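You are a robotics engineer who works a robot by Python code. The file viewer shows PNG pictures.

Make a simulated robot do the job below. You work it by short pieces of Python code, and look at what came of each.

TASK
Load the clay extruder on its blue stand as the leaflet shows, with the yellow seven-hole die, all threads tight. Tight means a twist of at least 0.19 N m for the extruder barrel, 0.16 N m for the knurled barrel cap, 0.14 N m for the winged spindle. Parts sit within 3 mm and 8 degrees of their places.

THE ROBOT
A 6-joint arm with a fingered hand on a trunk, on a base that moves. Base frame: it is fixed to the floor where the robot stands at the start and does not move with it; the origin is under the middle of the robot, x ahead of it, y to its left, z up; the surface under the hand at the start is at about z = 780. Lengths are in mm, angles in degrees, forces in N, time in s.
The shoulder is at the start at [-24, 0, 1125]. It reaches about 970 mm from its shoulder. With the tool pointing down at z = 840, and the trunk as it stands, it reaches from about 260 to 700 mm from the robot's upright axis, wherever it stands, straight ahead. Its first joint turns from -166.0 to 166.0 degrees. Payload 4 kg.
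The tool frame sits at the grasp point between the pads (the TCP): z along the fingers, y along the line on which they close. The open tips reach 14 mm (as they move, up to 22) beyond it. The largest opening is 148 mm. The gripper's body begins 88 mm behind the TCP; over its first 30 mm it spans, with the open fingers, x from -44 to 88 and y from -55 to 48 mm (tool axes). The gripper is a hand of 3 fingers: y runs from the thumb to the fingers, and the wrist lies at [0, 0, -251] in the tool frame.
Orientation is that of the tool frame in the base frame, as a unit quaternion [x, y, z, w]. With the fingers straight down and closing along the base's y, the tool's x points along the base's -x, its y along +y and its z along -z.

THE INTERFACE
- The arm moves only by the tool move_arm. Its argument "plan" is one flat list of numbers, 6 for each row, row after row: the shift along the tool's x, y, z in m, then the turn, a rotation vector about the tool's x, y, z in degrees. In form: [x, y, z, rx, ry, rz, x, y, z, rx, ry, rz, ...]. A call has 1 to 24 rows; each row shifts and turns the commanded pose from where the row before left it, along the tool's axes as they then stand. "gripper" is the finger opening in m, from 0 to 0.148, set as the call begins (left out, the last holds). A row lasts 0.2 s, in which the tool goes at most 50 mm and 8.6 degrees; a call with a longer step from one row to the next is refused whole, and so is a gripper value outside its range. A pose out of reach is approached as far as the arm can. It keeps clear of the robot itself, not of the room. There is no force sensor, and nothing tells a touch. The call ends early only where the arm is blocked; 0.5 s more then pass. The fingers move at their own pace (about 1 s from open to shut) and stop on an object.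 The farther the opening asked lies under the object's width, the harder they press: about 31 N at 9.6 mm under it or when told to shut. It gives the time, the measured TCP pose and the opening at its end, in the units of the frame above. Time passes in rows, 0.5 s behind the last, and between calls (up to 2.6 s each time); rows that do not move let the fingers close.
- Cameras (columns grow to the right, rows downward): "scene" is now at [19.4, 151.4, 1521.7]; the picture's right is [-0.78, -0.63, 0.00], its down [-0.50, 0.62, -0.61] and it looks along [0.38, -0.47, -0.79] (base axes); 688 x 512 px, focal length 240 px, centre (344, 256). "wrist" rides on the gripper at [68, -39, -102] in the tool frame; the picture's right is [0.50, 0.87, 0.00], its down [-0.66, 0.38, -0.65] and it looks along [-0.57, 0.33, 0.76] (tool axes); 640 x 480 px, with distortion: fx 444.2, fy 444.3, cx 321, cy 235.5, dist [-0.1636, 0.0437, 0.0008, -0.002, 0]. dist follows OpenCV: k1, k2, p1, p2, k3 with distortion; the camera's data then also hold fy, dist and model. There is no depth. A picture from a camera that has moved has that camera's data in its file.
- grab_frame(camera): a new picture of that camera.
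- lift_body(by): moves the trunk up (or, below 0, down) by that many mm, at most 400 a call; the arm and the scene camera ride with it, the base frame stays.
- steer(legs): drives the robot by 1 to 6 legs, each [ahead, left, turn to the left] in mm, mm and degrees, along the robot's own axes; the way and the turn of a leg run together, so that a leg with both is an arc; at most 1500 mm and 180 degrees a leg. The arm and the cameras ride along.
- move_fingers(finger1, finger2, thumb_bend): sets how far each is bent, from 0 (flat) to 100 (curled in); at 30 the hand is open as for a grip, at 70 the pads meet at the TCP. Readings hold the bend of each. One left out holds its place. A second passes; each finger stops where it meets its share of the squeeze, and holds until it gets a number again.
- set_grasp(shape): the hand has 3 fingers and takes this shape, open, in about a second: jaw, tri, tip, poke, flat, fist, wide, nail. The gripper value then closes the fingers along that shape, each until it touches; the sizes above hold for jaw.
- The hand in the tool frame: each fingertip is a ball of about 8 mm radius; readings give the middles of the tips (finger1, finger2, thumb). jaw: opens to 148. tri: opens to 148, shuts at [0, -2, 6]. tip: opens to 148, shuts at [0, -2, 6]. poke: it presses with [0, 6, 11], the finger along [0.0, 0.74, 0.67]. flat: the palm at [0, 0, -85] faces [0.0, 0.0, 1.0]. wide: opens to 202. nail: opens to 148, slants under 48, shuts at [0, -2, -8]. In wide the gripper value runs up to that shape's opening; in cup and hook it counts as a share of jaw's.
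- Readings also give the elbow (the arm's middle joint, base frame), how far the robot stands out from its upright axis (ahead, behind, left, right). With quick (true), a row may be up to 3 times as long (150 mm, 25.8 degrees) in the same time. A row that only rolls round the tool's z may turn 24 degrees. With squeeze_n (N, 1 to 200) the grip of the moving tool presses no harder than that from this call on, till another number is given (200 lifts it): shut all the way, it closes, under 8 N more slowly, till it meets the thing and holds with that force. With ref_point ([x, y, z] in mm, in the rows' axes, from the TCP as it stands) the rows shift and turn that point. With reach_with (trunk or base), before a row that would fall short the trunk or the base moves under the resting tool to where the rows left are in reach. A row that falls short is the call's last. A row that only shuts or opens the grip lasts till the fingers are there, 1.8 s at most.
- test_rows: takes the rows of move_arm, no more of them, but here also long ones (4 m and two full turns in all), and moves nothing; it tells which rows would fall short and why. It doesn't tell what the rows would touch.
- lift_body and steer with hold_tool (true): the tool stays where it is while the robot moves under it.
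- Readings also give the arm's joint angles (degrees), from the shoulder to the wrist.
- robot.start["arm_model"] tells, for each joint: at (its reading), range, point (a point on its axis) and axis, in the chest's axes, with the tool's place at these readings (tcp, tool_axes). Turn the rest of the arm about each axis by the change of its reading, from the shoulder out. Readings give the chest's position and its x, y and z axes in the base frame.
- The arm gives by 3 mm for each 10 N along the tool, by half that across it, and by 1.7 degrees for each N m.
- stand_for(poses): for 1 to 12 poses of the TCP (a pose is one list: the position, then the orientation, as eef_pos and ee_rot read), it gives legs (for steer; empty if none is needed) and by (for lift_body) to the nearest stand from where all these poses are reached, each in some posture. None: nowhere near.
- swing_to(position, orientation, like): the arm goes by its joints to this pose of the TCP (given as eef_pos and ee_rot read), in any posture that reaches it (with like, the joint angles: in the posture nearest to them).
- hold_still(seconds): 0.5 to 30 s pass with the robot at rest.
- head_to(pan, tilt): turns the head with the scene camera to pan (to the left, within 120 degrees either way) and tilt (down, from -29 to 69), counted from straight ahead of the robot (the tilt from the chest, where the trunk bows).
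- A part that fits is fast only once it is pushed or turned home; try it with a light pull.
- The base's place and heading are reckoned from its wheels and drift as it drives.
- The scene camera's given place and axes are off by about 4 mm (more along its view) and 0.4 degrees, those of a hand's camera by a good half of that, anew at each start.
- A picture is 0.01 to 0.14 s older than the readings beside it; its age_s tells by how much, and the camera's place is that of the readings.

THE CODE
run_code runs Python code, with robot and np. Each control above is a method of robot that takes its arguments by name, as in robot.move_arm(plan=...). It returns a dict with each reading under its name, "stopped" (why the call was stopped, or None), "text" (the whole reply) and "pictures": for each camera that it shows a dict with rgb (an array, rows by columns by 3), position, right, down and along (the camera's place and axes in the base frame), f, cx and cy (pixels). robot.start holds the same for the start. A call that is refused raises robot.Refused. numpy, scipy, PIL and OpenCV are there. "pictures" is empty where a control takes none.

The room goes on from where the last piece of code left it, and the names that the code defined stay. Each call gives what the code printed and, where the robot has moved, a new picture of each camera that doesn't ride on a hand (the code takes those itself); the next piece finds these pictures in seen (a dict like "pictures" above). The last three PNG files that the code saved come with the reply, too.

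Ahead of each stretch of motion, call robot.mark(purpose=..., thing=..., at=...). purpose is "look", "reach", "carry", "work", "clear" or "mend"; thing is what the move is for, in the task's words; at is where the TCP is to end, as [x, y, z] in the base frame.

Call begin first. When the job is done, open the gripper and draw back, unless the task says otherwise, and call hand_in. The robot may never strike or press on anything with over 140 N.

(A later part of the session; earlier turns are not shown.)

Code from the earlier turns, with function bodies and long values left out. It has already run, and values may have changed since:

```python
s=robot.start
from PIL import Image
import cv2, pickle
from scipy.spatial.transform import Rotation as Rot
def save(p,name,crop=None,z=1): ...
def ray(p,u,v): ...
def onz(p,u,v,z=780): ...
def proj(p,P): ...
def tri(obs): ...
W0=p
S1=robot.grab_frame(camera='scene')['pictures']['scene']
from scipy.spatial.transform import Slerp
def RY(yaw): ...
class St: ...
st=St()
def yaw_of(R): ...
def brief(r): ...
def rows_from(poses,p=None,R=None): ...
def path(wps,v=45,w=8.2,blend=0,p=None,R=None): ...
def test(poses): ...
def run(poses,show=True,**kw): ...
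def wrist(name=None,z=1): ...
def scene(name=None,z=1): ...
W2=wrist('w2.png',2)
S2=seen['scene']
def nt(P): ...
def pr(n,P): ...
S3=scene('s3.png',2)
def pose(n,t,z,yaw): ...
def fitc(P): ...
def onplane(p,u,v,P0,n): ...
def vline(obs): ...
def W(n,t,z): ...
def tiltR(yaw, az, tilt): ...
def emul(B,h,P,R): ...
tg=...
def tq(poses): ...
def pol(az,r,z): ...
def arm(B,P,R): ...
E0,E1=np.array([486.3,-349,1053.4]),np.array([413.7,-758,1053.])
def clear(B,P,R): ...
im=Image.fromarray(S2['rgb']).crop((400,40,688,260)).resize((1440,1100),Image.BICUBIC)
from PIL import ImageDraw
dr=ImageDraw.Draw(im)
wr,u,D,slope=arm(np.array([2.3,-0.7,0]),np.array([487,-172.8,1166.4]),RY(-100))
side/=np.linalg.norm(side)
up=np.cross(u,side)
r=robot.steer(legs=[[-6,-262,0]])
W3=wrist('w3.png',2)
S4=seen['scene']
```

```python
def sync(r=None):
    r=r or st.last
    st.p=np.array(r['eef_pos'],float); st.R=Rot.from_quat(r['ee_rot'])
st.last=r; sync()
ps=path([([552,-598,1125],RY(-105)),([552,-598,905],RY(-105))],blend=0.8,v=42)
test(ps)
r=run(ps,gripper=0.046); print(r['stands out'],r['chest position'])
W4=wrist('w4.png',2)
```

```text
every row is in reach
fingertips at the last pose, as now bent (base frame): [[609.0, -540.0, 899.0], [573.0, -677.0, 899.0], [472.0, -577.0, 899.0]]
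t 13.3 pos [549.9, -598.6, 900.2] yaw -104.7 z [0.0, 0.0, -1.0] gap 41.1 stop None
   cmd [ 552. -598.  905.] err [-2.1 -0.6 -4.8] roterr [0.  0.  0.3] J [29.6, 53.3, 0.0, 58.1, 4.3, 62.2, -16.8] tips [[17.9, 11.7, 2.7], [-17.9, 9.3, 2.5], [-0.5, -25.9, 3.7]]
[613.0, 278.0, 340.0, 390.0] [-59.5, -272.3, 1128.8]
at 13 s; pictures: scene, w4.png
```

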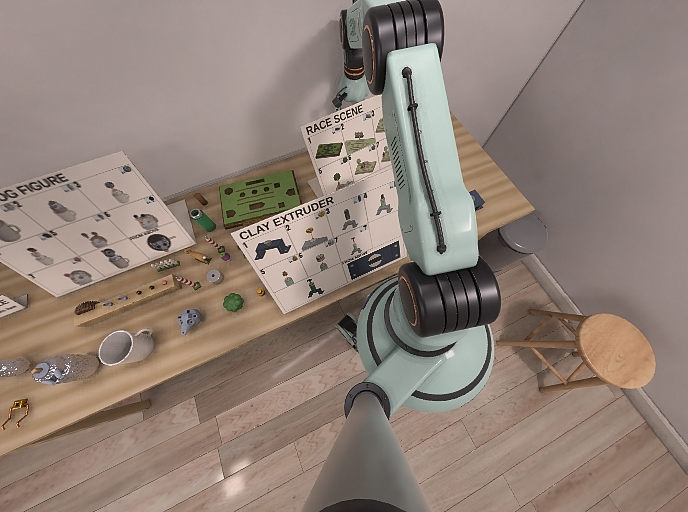

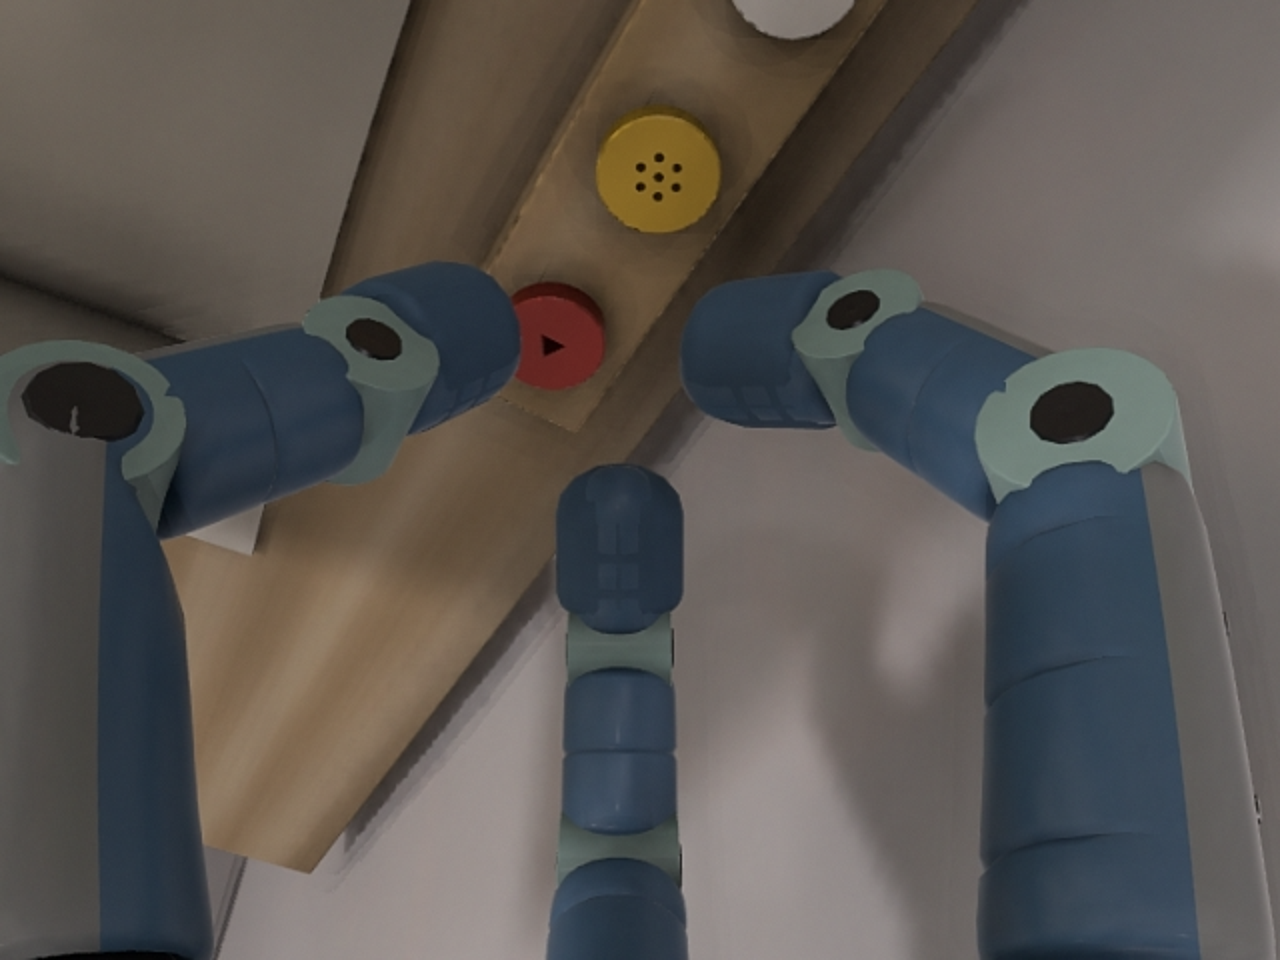

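```python
def tips_world(r):
    R=Rot.from_quat(r['ee_rot']); return R.apply(np.array(r['fingertips']))+np.array(r['eef_pos'])
def circ(c,rad,n=72,R=None):
    a=np.linspace(0,2*np.pi,n+1); P=np.c_[rad*np.cos(a),rad*np.sin(a),0*a]
    return (R.apply(P) if R is not None else P)+np.array(c)
def overlay(p,name,curves,crop=(0,0,640,480),z=2,gain=1.0):
    rgb=np.clip(p['rgb'].astype(float)*gain,0,255).astype(np.uint8)
    im=Image.fromarray(rgb).crop(crop); im=im.resize((int(im.width*z),int(im.height*z)),Image.BICUBIC); dr=ImageDraw.Draw(im)
    for P,col in curves:
        q=(proj(p,P)+0.5-np.array(crop[:2]))*z
        if len(q)==1: x,y=q[0]; dr.line([x-5,y,x+5,y],fill=col); dr.line([x,y-5,x,y+5],fill=col)
        else:
            for x,y in q: dr.ellipse([x-1,y-1,x+1,y+1],fill=col)
    im.save(name)
def ball(p,c,rad=8):
    d=c-np.array(p['position']);d/=np.linalg.norm(d);R=Rot.align_vectors([d],[[0,0,1]])[0];return circ(c,rad,R=R)
X,e=tri([(W3,670/2-.25,276/2+.4),(W4,658.5/2-.25,177.5/2-.25)]);pr('yel',X);print(e)
X2,e=tri([(W2,533/2,574/2),(W3,670/2-.25,276/2+.4),(W4,658.5/2-.25,177.5/2-.25)]);pr('yel',X2);print(e)
X3,e=tri([(W2,499/2,609/2),(W3,618/2,338/2),(W4,551/2,346/2)]);pr('red',X3);print(e)
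X4,e=tri([(W2,(225+250/9),195+1082/9),(W3,270+243/6,10+1073/6),(W4,577/2,432/2)]);pr('rack corner',X4);print(e)
X4,e=tri([(W2,360/2,797/2),(W3,404/2,664/2),(W4,311/2,873/2)]);pr('table corner',X4);print(e)
overlay(W4,'a.png',[(ball(W4,c),'red') for c in tips_world(r)]+[(circ(X2,14),'cyan'),(circ(X2-[0,0,10],14),'lime')],crop=(140,30,480,330),z=4,gain=1.5)
print(r['text'])
```

```text
yel [ 550.  -588.4  833.1] nt [ 685.  -423.6  833.1]
[array([ 0.7, -0.3]), array([-1.7,  0.9])]
yel [ 554.1 -598.9  808.5] nt [ 691.7 -432.7  808.5]
[array([-0. ,  0.3]), array([ 0.1, -1.8]), array([0.1, 3.5])]
red [ 540.1 -651.5  805.6] nt [ 692.  -487.1  805.6]
[array([0.1, 0.1]), array([-0.4, -1.1]), array([0.8, 2. ])]
rack corner [ 553.1 -682.5  800.1] nt [ 712.7 -513.6  800.1]
[array([ 0.3, -0. ]), array([-0.2, -0.9]), array([-0.3,  2.1])]
table corner [  474.2 -1060.5   780.8] nt [ 735.7 -899.1  780.8]
[array([-0.3,  0.2]), array([-0.4, -0.7]), array([1.2, 0.5])]
time: 13.3
eef_pos: [549.9, -598.6, 900.2]
ee_rot: [0.792, 0.611, 0.0, 0.0]
finger_gap: 41.1
shape: jaw
bend: [64.0, 64.0, 59.0]
fingertips: [[17.9, 11.7, 2.7], [-17.9, 9.3, 2.5], [-0.5, -25.9, 3.7]]
joint angles: [29.6, 53.3, 0.0, 58.1, 4.3, 62.2, -16.8]
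elbow: [272.8, -432.3, 1283.0]
joints allow a turn about the tool's z of: [190.0, -150.0]
trunk travel left (down, up): [-275.0, 42.0]
robot x, y, heading: [-6.8, -271.7, -0.1]
stands out: [613.0, 278.0, 340.0, 390.0]
chest position: [-59.5, -272.3, 1128.8]
chest axes: [[0.9912, -0.0026, -0.1322], [0.0026, 1.0, 0.0], [0.1322, -0.0003, 0.9912]]
head pan, tilt: [-40.0, 68.8]
at 13 s; pictures: a.png
```

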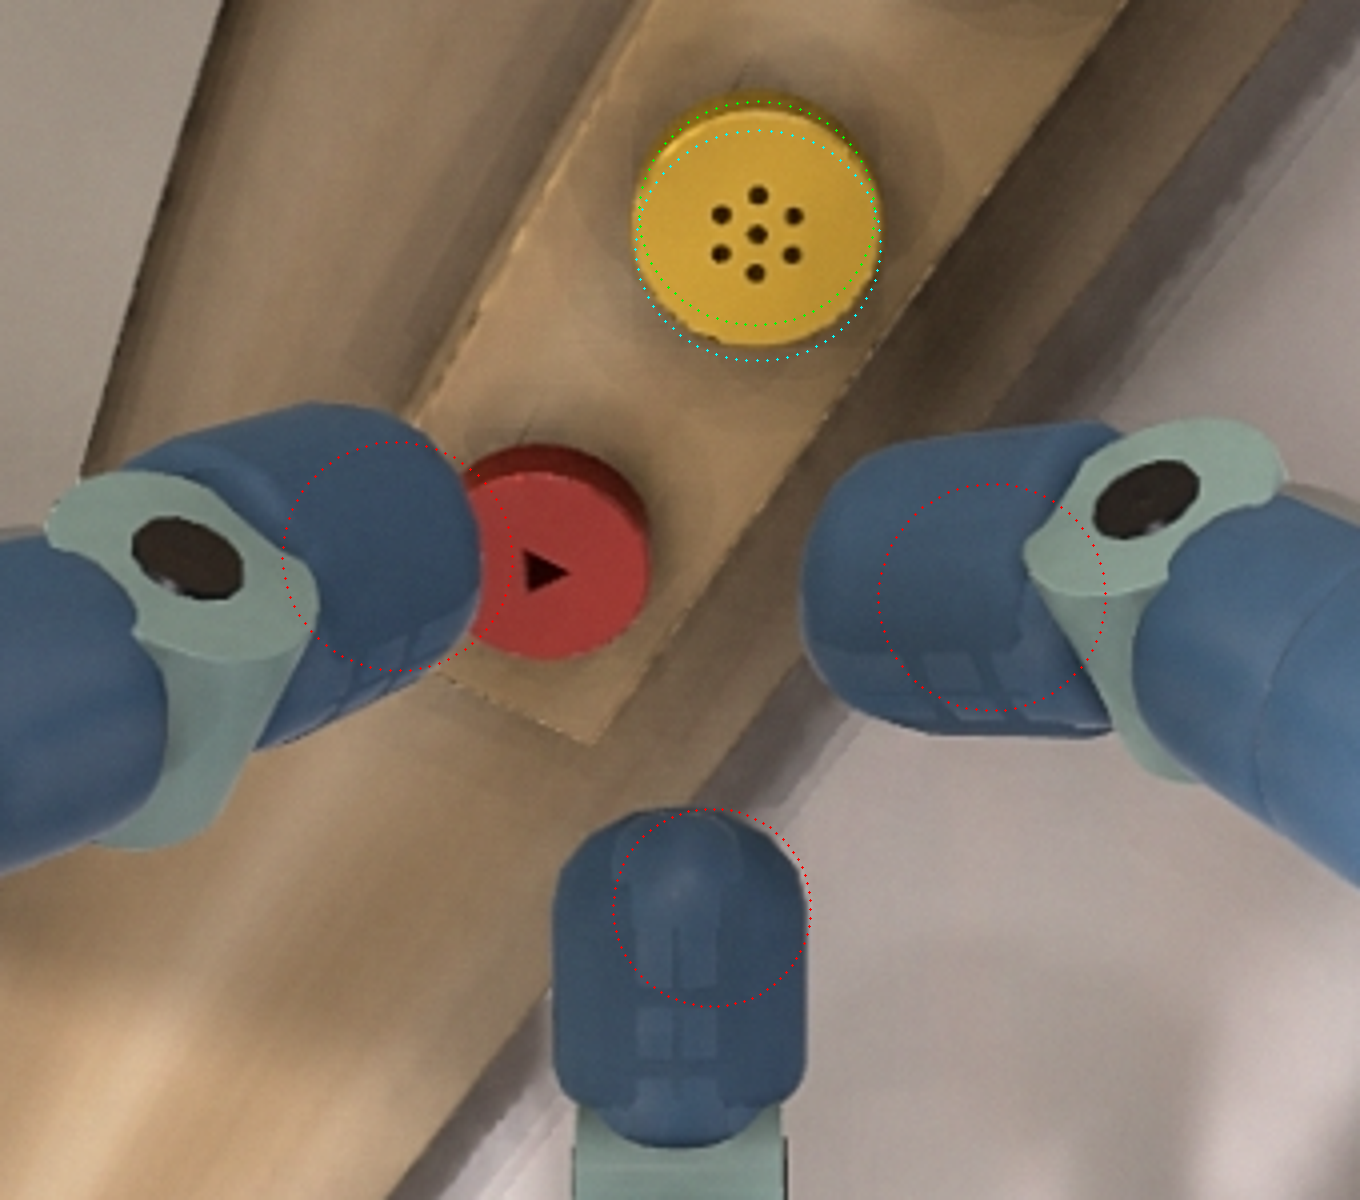

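```python
g=robot.grab_frame(camera='wrist'); print({k:v for k,v in g.items() if k!='pictures'})
W4b=g['pictures']['wrist']; save(W4b,'a.png',z=2); print(W4b['position'],W4['position'],W4b['along'],W4['along'])
t=robot.test_rows(plan=[0,0,0,0,0,0]); print(t['text'])
save(scene(),'b.png',(310,0,450,140),8)
```

```text
{'stopped': None, 'text': 'taken', 'taken': ''}
[ 529.6 -522.4 1002.4] [ 529.6 -522.4 1002.4] [ 0.17 -0.63 -0.76] [ 0.17 -0.63 -0.76]
every row is in reach
fingertips at the last pose, as now bent (base frame): [[567.0, -583.0, 902.0], [557.0, -618.0, 902.0], [526.0, -591.0, 901.0]]
at 13 s; pictures: scene, a.png, b.png
```

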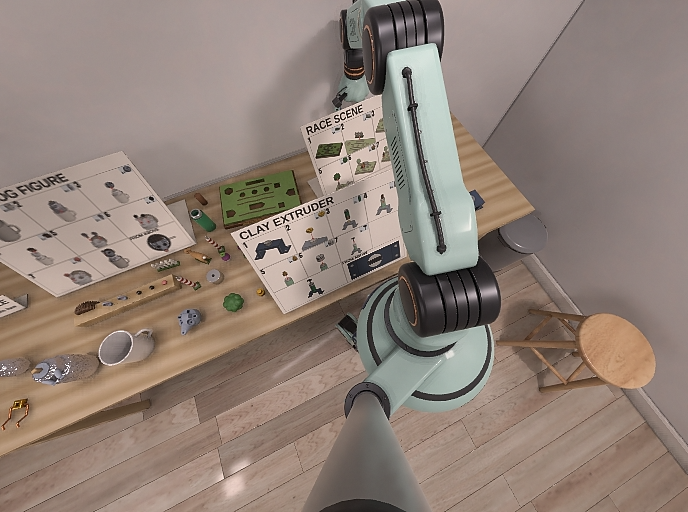

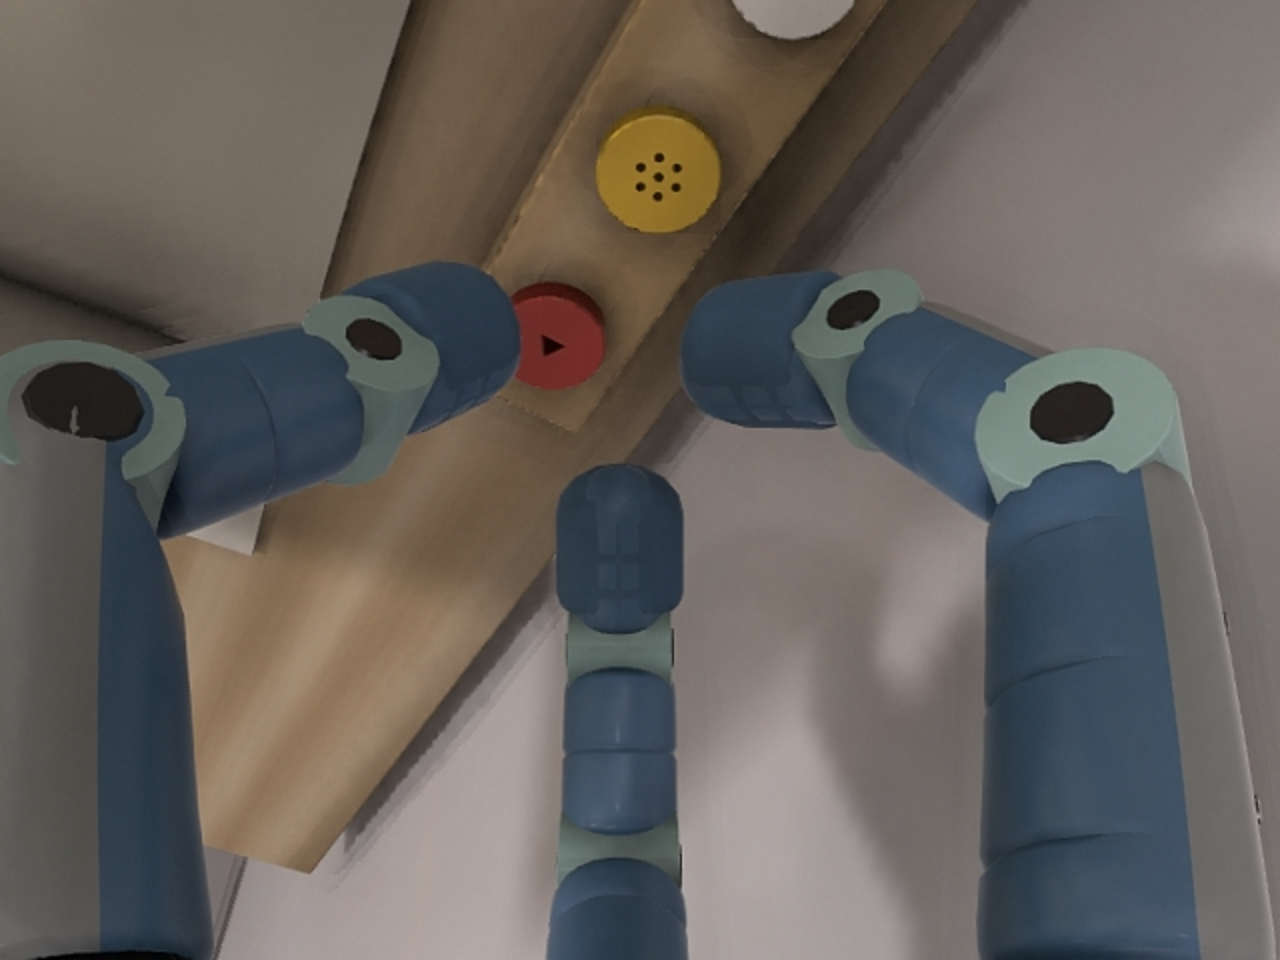

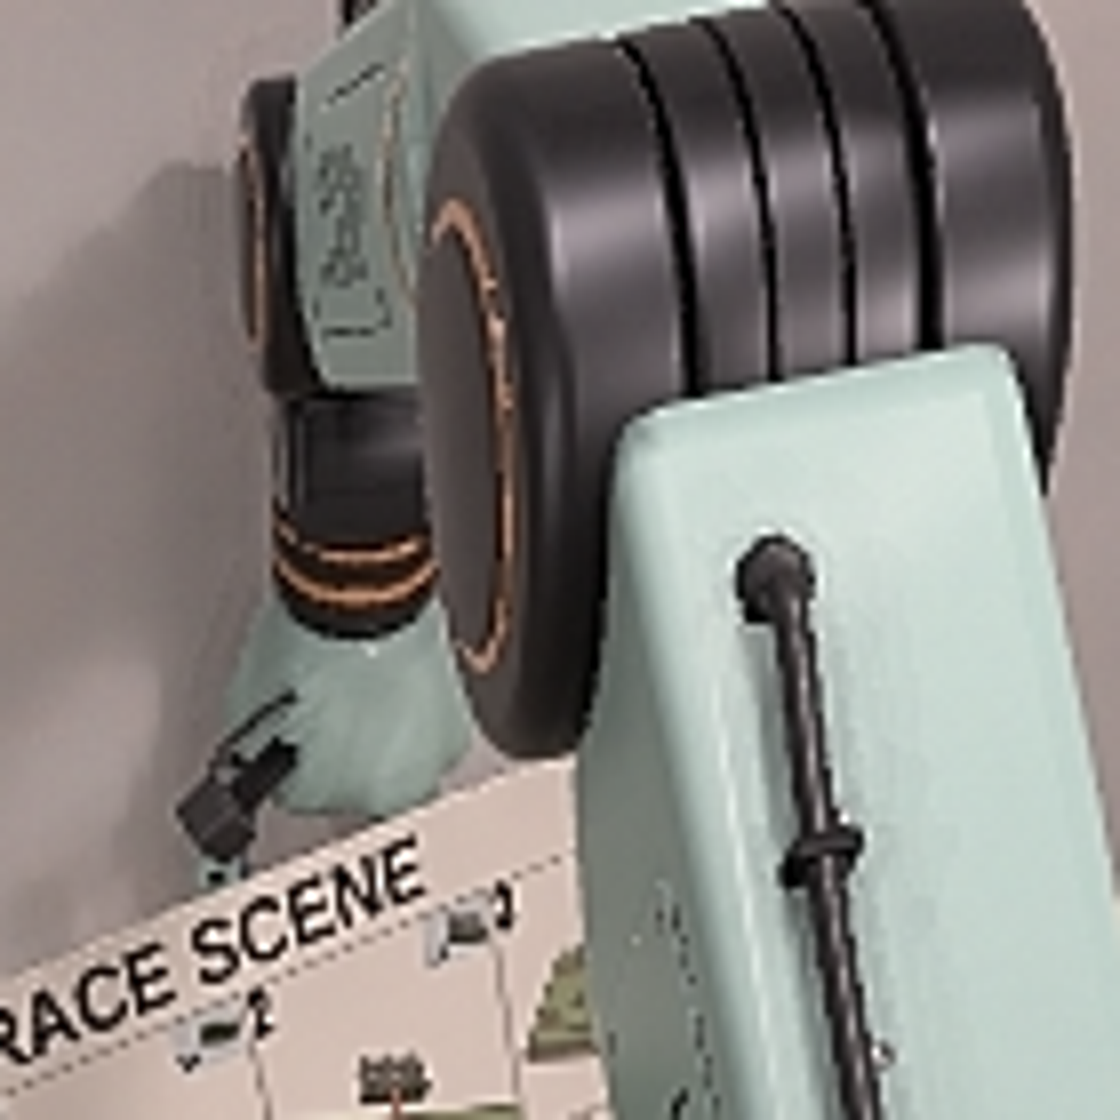

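```python
CAL=np.array([3.0,0,0,0,0,0])  # shift along right,down,along ; rotvec deg in camera axes
def fix(p,cal=None):
    cal=CAL if cal is None else cal
    M=np.c_[p['right'],p['down'],p['along']]; q=dict(p)
    q['position']=np.array(p['position'])+M@cal[:3]
    M2=M@Rot.from_rotvec(cal[3:],degrees=True).as_matrix()
    q['right'],q['down'],q['along']=M2.T
    return q
die=onz(fix(W4),329,88.5,808.5); pr('die',die)
def err(): return np.array(st.last['eef_pos'])-st.p
def goto(P,R=None,**kw):
    # aim so that the measured pose ends at P
    R=st.R if R is None else R
    pk={k:kw.pop(k) for k in ('v','w') if k in kw}
    return run(path([(np.array(P,float)-err(),R)],**pk),**kw)
r=goto([die[0],die[1],836],gripper=0.060,v=22)
W5=wrist()
overlay(fix(W5),'a.png',[(ball(fix(W5),c),'red') for c in tips_world(r)]+[(circ(die,14),'cyan'),(circ(die-[0,0,8],14),'lime')],crop=(140,30,500,360),z=3.5,gain=1.5)
print(r['bend'],r['stands out'])
```

```text
die [ 556.5 -596.6  808.5] nt [ 693.4 -429.8  808.5]
t 14.4 pos [556.9, -598.0, 839.7] yaw -104.8 z [0.0, 0.0, -1.0] gap 59.5 stop None
   cmd [ 558.6 -596.   840.8] err [-1.7 -2.  -1.1] roterr [0.   0.   0.21] J [28.9, 59.9, 0.0, 55.2, 4.3, 58.4, -16.3] tips [[31.6, 18.5, 6.3], [-31.9, 18.1, 6.4], [-0.2, -38.0, 6.3]]
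[54.0, 54.0, 54.0] [623.0, 278.0, 340.0, 397.0]
at 14 s; pictures: scene, a.png
```

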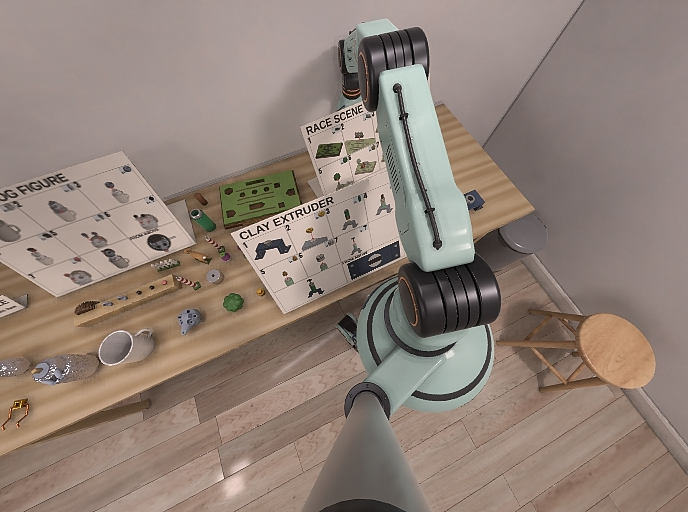

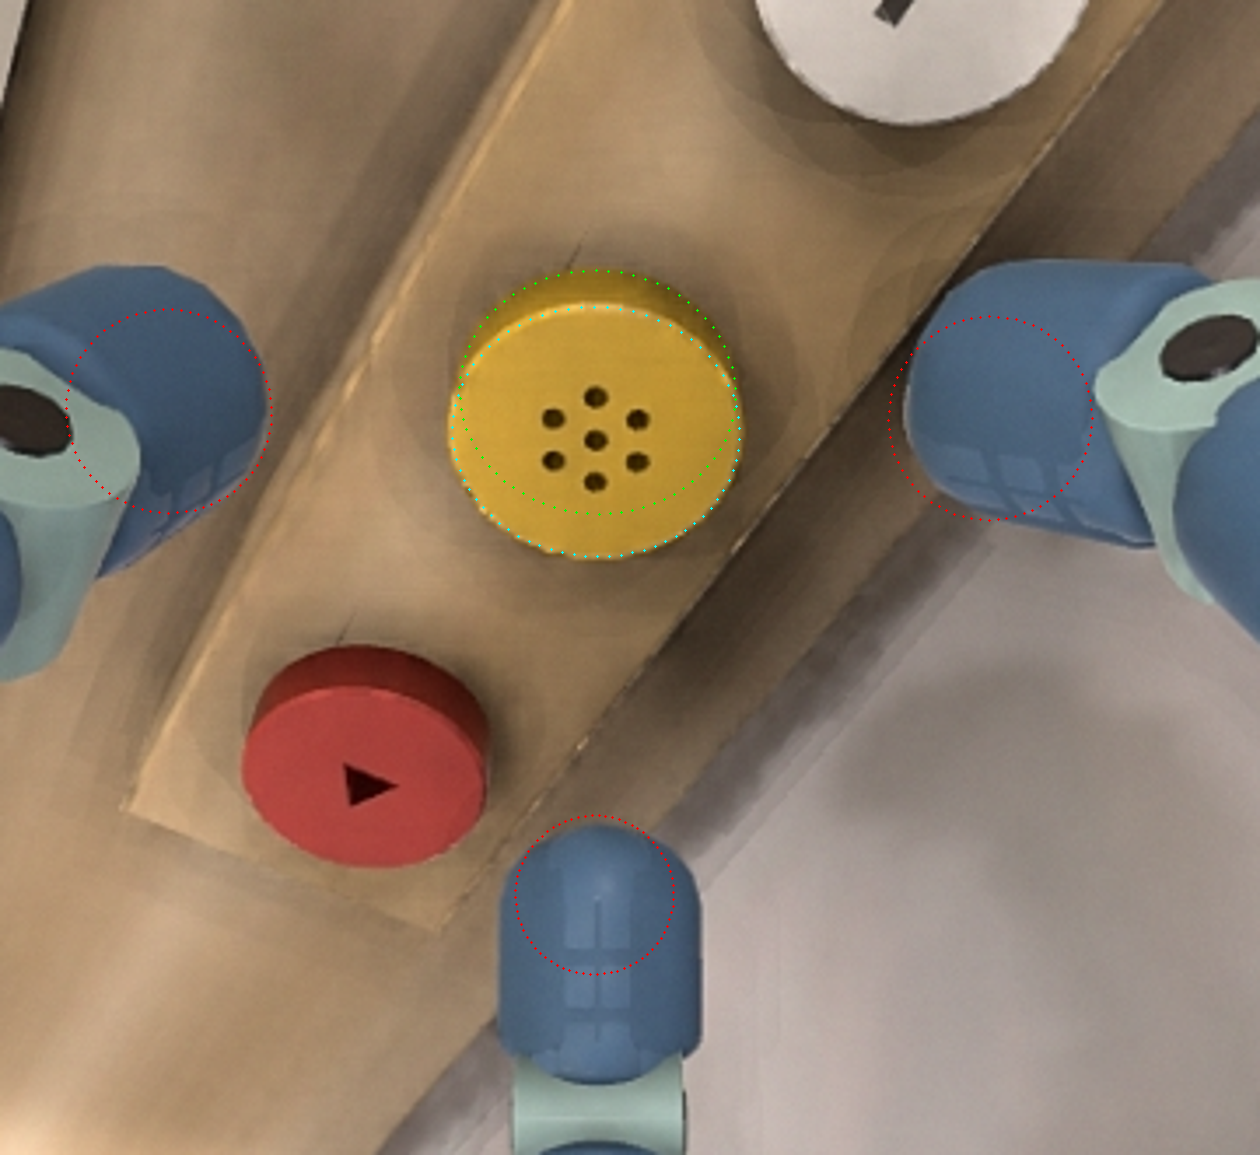

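```python
r=goto([die[0],die[1],817],gripper=0.048,v=8)
W6=wrist()
overlay(fix(W6),'a.png',[(ball(fix(W6),c),'red') for c in tips_world(r)]+[(circ(die,14),'cyan'),(circ(die-[0,0,8],14),'lime')],crop=(140,60,500,360),z=3.5,gain=1.5)
print(r['bend'],r['stands out'],tips_world(r))
print(tri([(fix(W4),329,88.5),(fix(W5),140+595.5/3.5-.5,30+440/3.5-.5)]))
```

```text
t 15.4 pos [557.8, -596.4, 819.5] yaw -104.8 z [0.0, 0.0, -1.0] gap 46.6 stop None
   cmd [ 558.2 -594.5  818.1] err [-0.4 -1.9  1.4] roterr [0.   0.   0.21] J [28.5, 61.6, 0.0, 55.2, 4.4, 56.6, -16.1] tips [[27.6, 16.3, 6.2], [-26.5, 15.4, 6.5], [0.7, -31.0, 6.4]]
[57.0, 58.0, 57.0] [622.0, 278.0, 340.0, 390.0] [[ 580.61 -573.88  813.3 ]
 [ 565.92 -625.95  813.  ]
 [ 528.01 -587.81  813.1 ]]
(array([ 556.35, -596.14,  809.58]), [array([-0.,  0.]), array([0., 0.])])
at 15 s; pictures: scene, a.png
```

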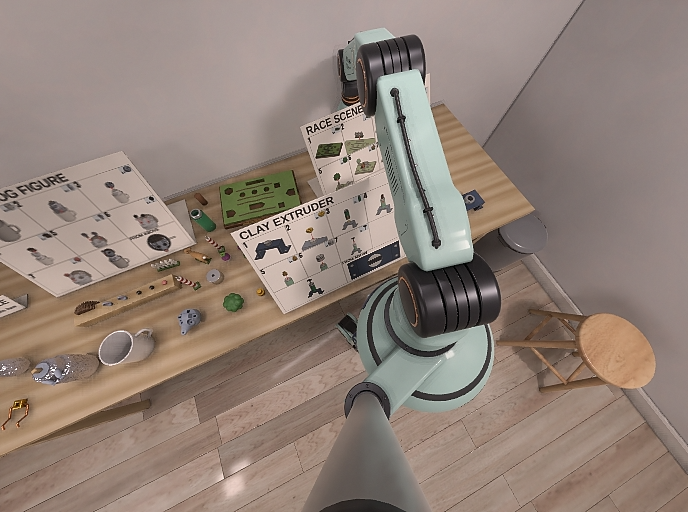

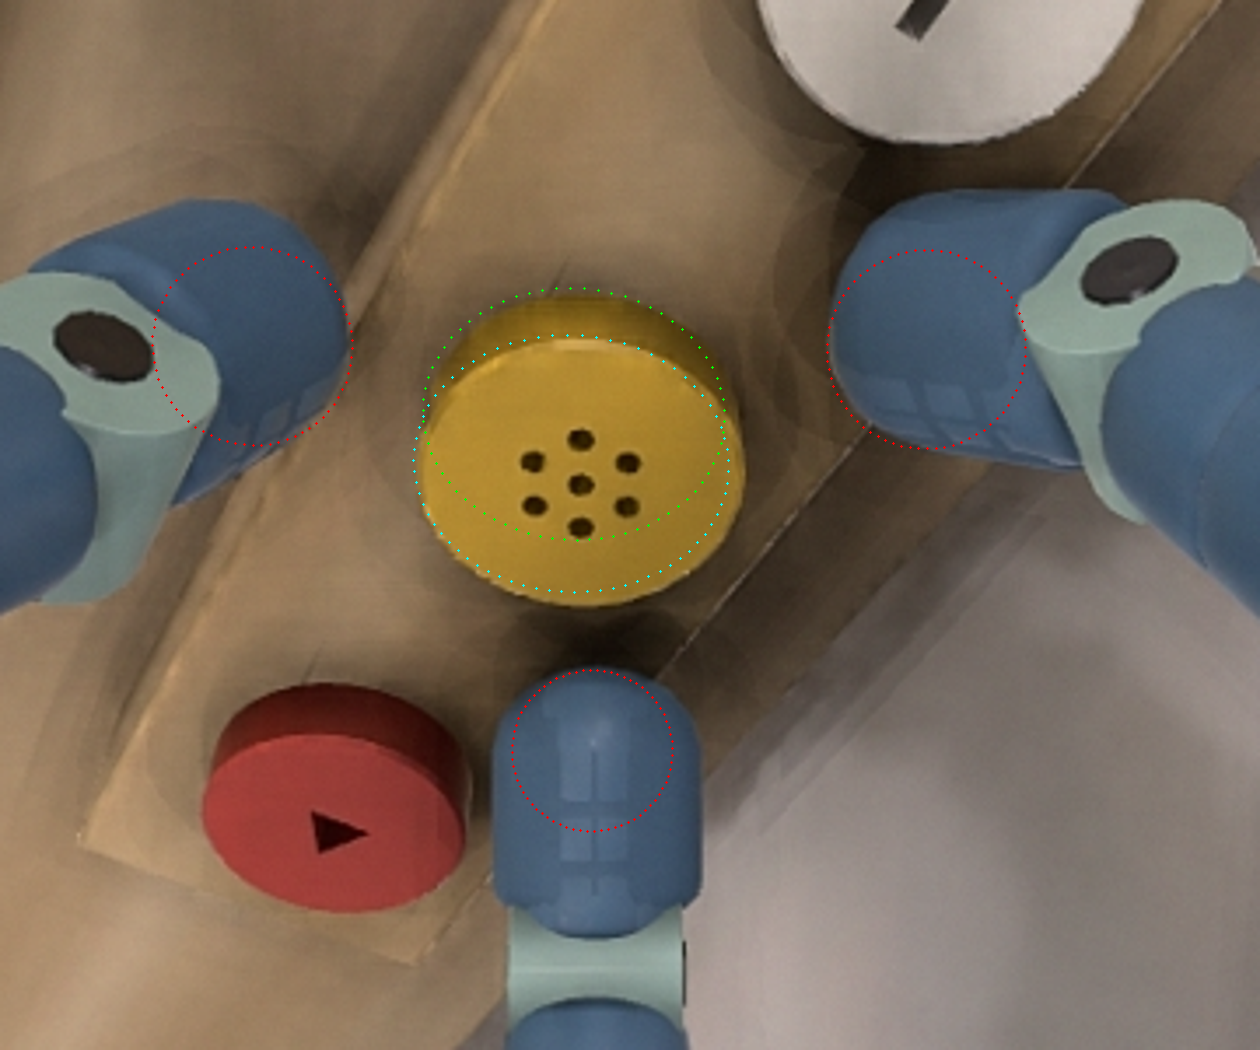

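```python
def blobs(p,c,rad,thr=0.6):
    g=p['rgb'][...,0].astype(float); x0,y0=int(c[0]-rad),int(c[1]-rad); s_=g[y0:y0+2*rad+1,x0:x0+2*rad+1]
    bg=np.median(s_); m=(s_<bg*thr).astype(np.uint8); n,lab=cv2.connectedComponents(m); out=[]
    for i in range(1,n):
        mm=cv2.dilate((lab==i).astype(np.uint8),np.ones((3,3),np.uint8))>0
        wgt=np.clip(bg-s_,0,None)*mm; yy,xx=np.nonzero(mm)
        if (lab==i).sum()<4: continue
        out.append([x0+(wgt.sum(0)@np.arange(s_.shape[1]))/wgt.sum(),y0+(wgt.sum(1)@np.arange(s_.shape[0]))/wgt.sum()])
    return np.array(out)
H={}
for k,p,c,rad in [(4,W4,(329,88),15),(5,W5,(310,155),19),(6,W6,(306,198),21)]:
    H[k]=blobs(p,c,rad); print(k,len(H[k]),H[k].mean(0))
for z in (806,808,810,812,814):
    print(z,[ (np.round(np.mean(P,0)[:2],1).tolist(), round(float(np.linalg.norm(P-np.mean(P,0),axis=1).sum()/6),3)) for P in [np.array([onz(fix(p),u,v,z) for u,v in H[k]]) for k,p in ((4,W4),(5,W5),(6,W6))]])
print(W5['position'],W6['position'],W6['age_s'])
g=wrist(); print(g['position'],blobs(g,(306,198),21).mean(0))
```

```text
4 7 [328.84  88.23]
5 7 [309.67 155.3 ]
6 7 [305.48 197.92]
806 [([556.7, -597.4], 4.774), ([556.8, -598.3], 4.842), ([558.0, -599.5], 4.95)]
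808 [([556.5, -596.7], 4.725), ([556.6, -597.1], 4.771), ([557.7, -598.1], 4.864)]
810 [([556.2, -595.9], 4.677), ([556.3, -596.0], 4.699), ([557.4, -596.7], 4.778)]
812 [([556.0, -595.1], 4.628), ([556.1, -594.8], 4.627), ([557.1, -595.2], 4.692)]
814 [([555.7, -594.3], 4.579), ([555.8, -593.7], 4.555), ([556.8, -593.8], 4.606)]
[ 536.8 -521.7  940.7] [ 537.9 -518.   921.2] 0.048
[ 537.9 -518.   921.2] [305.48 197.91]
at 15 s; pictures: none, as the robot has not moved
```

```python
def shift(d,R=None,n=1,**kw):
    R=st.R if R is None else R
    sl=Slerp([0,1],Rot.concatenate([st.R,R]))
    return run([(st.p+np.array(d,float)*(i+1)/n,sl((i+1)/n)) for i in range(n)],**kw)
r=shift([-0.5,0.5,-3.5],n=2)
W7=wrist(); H[7]=blobs(W7,(306,205),21); print(H[7].mean(0), np.linalg.norm(H[7]-H[7].mean(0),axis=1).sum()/6, np.linalg.norm(H[6]-H[6].mean(0),axis=1).sum()/6,W7['position'])
save(W7,'a.png',(140,60,500,360),3.5)
```

```text
t 16.3 pos [557.1, -594.2, 819.4] yaw -104.8 z [0.007, 0.0, -1.0] gap 48.6 stop None
   cmd [ 557.7 -594.   814.6] err [-0.6 -0.2  4.8] roterr [ 0.03 -0.41  0.21] J [28.5, 61.4, 0.0, 55.8, 4.6, 55.8, -16.2] tips [[27.6, 16.3, 6.2], [-27.7, 15.4, 4.6], [0.7, -31.0, 6.4]]
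[305.16 200.14] 14.03839108884002 14.035160217678866 [ 536.8 -519.1  920.9]
at 16 s; pictures: scene, a.png
```

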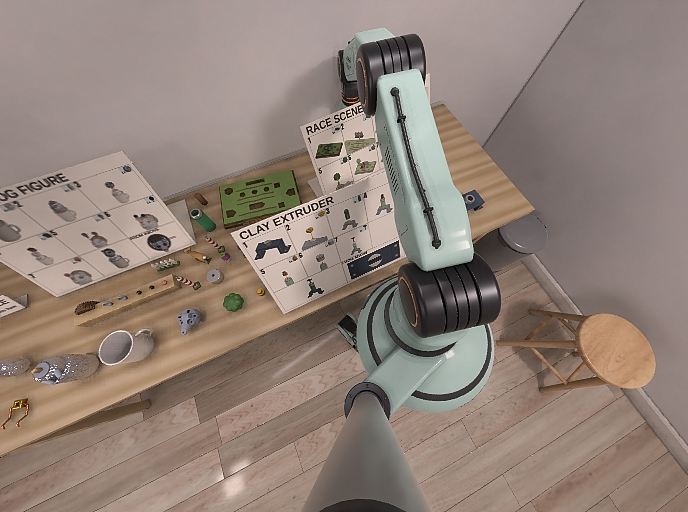

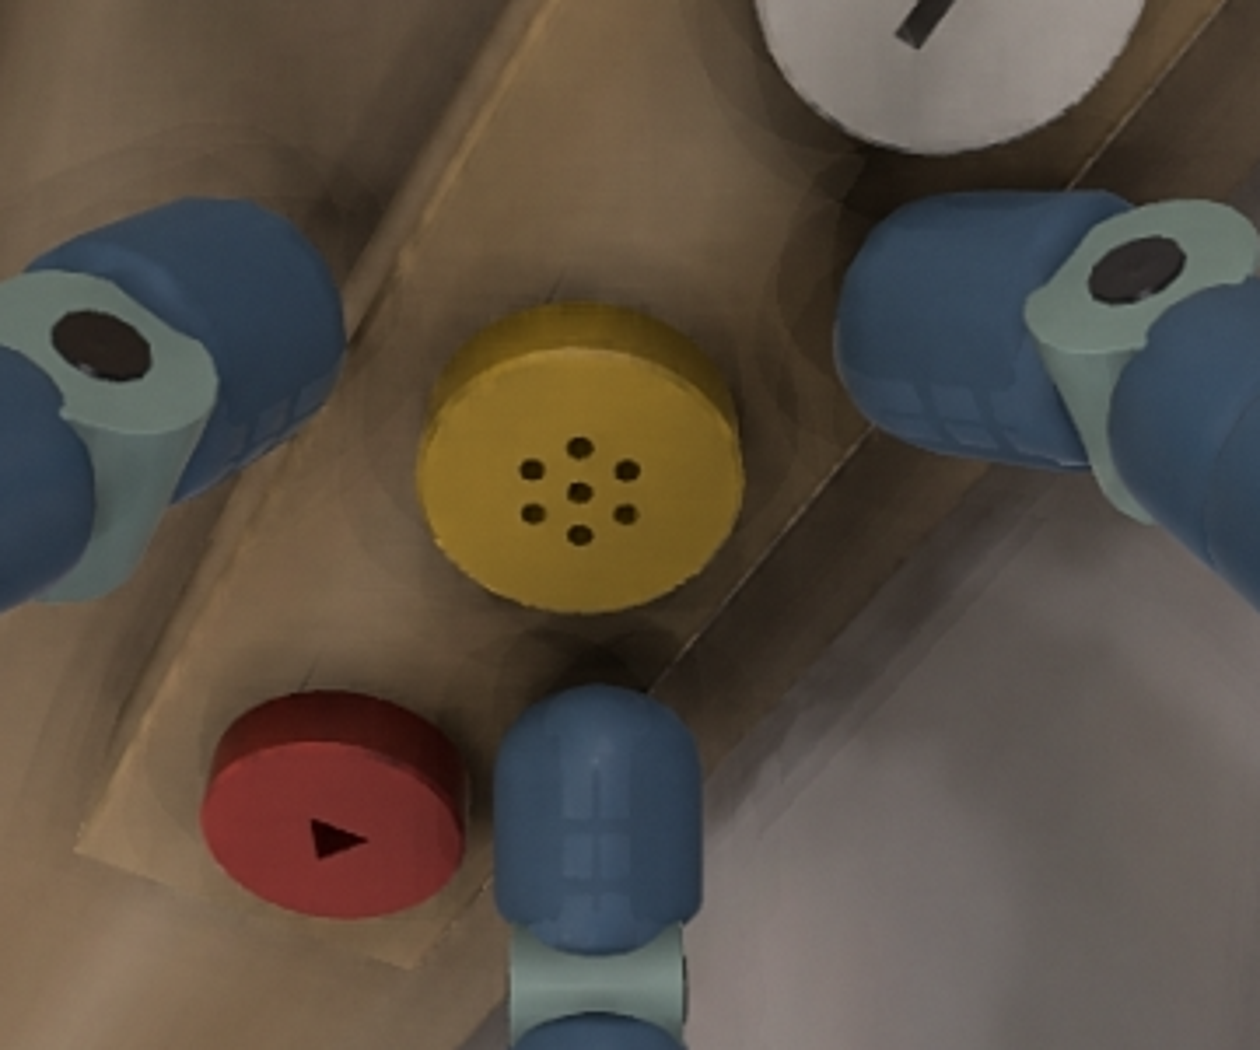

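```python
r=run([(st.p+[0,-0.5,2.6],st.R)]*1+[(st.p+[0,-0.5,2.6],st.R)],gripper=0.0,squeeze_n=10)
W8=wrist(); H[8]=blobs(W8,(306,200),21); print(H[8].mean(0),r['bend'])
save(W8,'a.png',(140,60,500,360),3.5)
```

```text
t 17.2 pos [558.5, -595.3, 818.5] yaw -104.5 z [0.004, 0.001, -1.0] gap 26.6 stop None
   cmd [ 557.7 -594.5  817.2] err [ 0.8 -0.8  1.3] roterr [ 0.05 -0.25  0.46] J [28.5, 61.5, 0.0, 55.5, 4.5, 56.3, -16.2] tips [[20.5, 12.9, 6.2], [-19.7, 11.7, 6.4], [0.2, -21.7, 5.1]]
[307.57 199.36] [62.0, 62.0, 64.0]
at 17 s; pictures: scene, a.png
```

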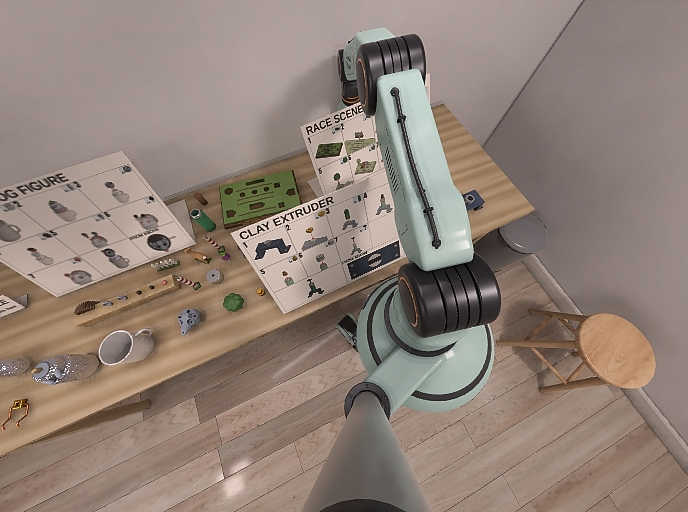

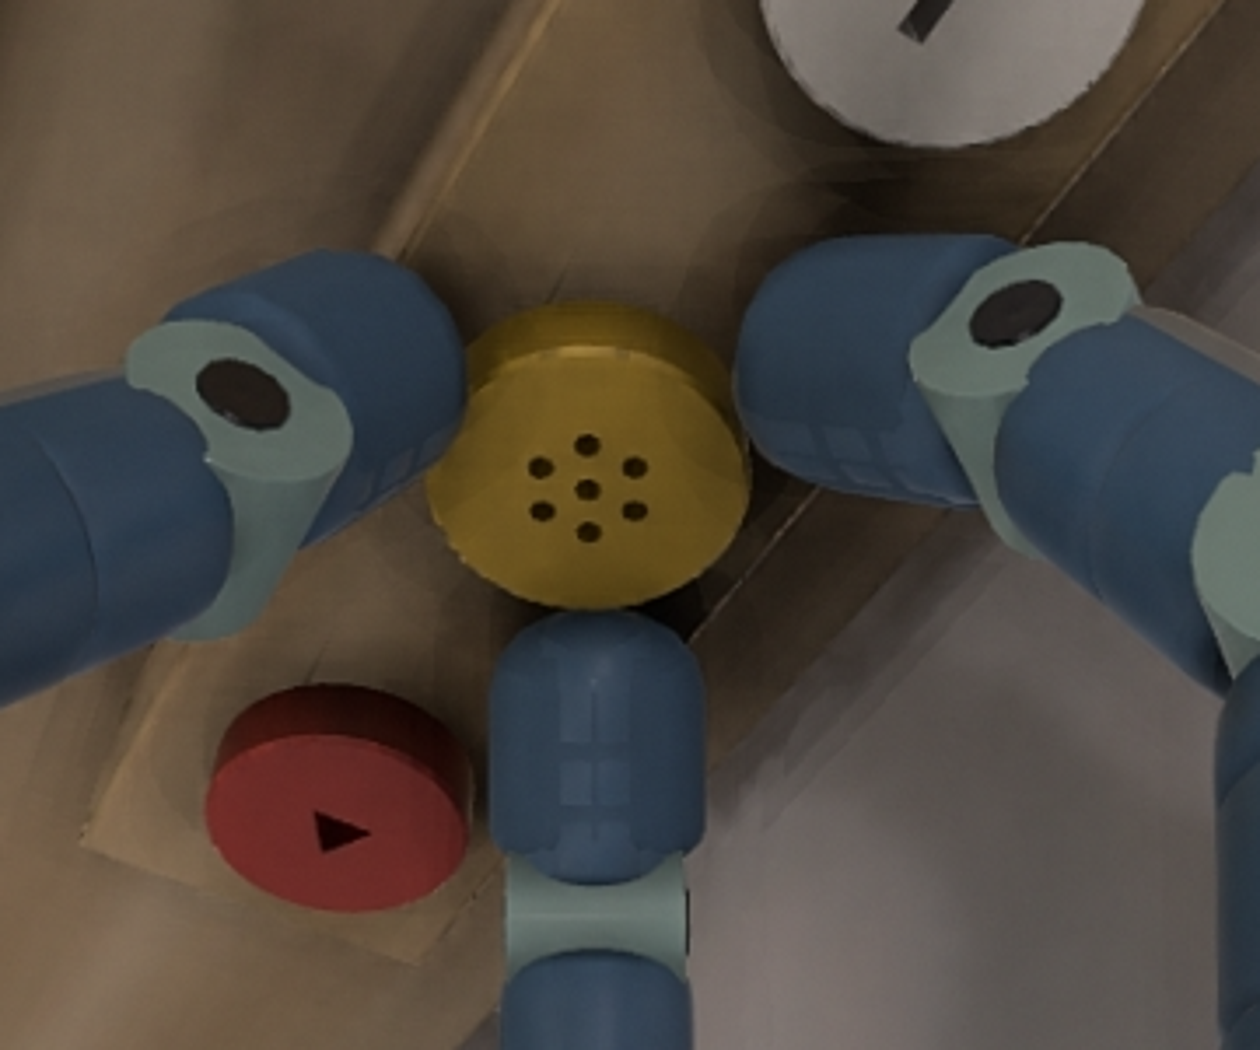

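```python
robot.mark(purpose='carry',thing='yellow seven-hole die',at=[84,-707,860])
p0=st.p.copy()
r=run([(p0+[0,0,d],st.R) for d in (0,4,10,18,26,34)])
W9=wrist(); H[9]=blobs(W9,(306,200),21); print(len(H[9]),H[9].mean(0),r['bend'])
save(W9,'a.png',(140,60,500,360),3.5)
```

```text
t 18.9 pos [558.3, -595.2, 850.3] yaw -104.7 z [0.001, -0.002, -1.0] gap 22.4 stop None
   cmd [ 557.7 -594.5  851.2] err [ 0.6 -0.7 -0.9] roterr [-0.09 -0.07  0.3 ] J [28.7, 58.4, 0.0, 56.3, 4.3, 58.7, -16.1] tips [[12.1, 6.8, 3.9], [-12.8, 6.7, 4.2], [0.8, -15.5, 3.6]]
9 [303.56 198.4 ] [68.0, 68.0, 64.0]
at 19 s; pictures: scene, a.png
```

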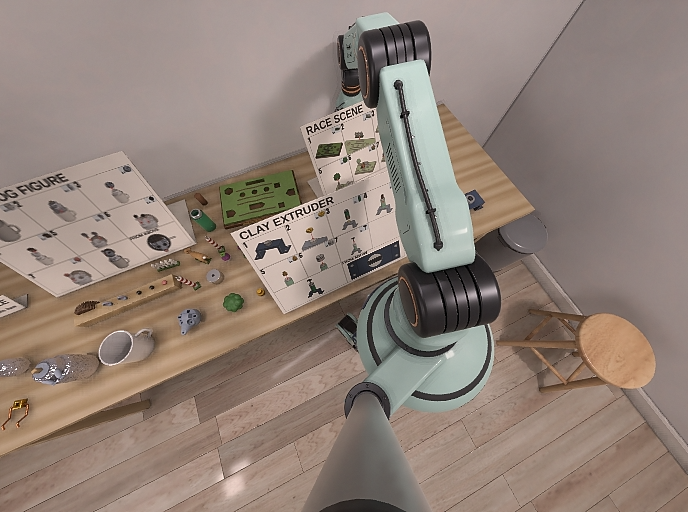

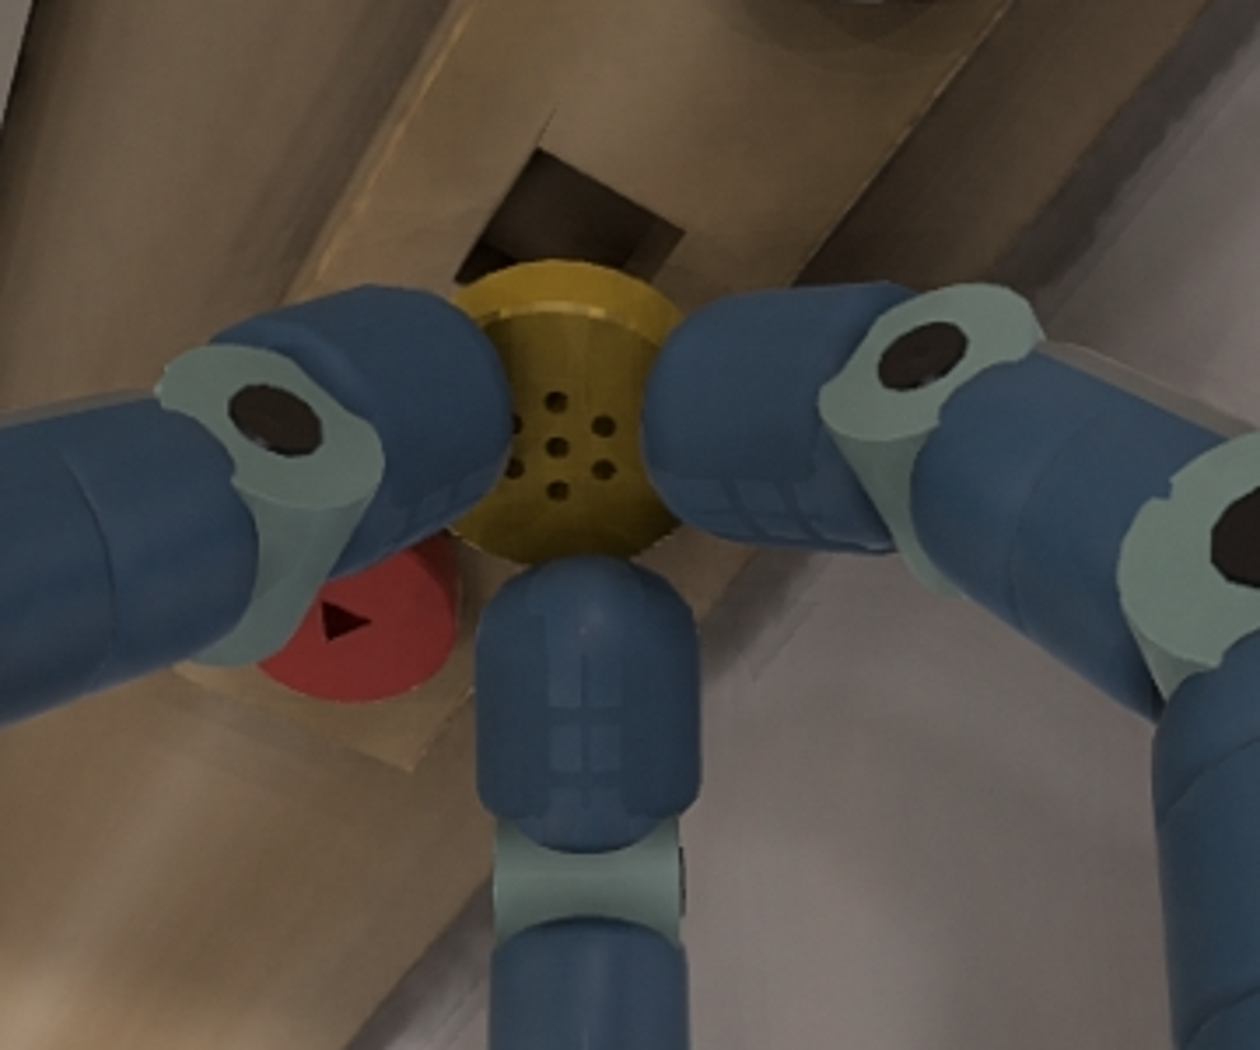

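```python
CAMT=dict(position=np.array([68,-39,-102.]),right=None)
def toolcam(p,r):
    R=Rot.from_quat(r['ee_rot']); 
    return R.inv().apply(np.array(p['position'])-r['eef_pos']),[R.inv().apply(p[k]) for k in ('right','down','along')]
print(toolcam(W9,r)); print(toolcam(W0,s))
K=np.array([[444.2,0,321],[0,444.3,235.5],[0,0,1]]);Dd=np.array(W9['dist'])
h9=blobs(W9,(302,187),15,0.7); print(h9)
print(H[8])
save(W9,'a.png',(230,110,390,270),8)
im=Image.open('a.png'); Image.fromarray(np.clip(np.array(im)*1.8,0,255).astype(np.uint8)).save('a.png')
save(W9,'b.png',z=2)
```

```text
(array([  69.16,  -40.76, -101.45]), [array([ 0.5 ,  0.87, -0.  ]), array([-0.66,  0.38, -0.65]), array([-0.57,  0.33,  0.76])])
(array([  67.68,  -39.06, -100.6 ]), [array([ 0.5 ,  0.87, -0.  ]), array([-0.66,  0.38, -0.65]), array([-0.57,  0.33,  0.76])])
[[287.7  179.12]
 [298.19 174.25]
 [312.15 181.32]
 [298.63 187.25]
 [287.76 191.37]
 [312.1  193.79]
 [298.78 199.77]]
[[307.35 186.84]
 [294.02 193.19]
 [320.85 193.13]
 [307.53 199.51]
 [294.58 205.62]
 [320.85 205.55]
 [307.81 211.67]]
at 19 s; pictures: a.png, b.png
```

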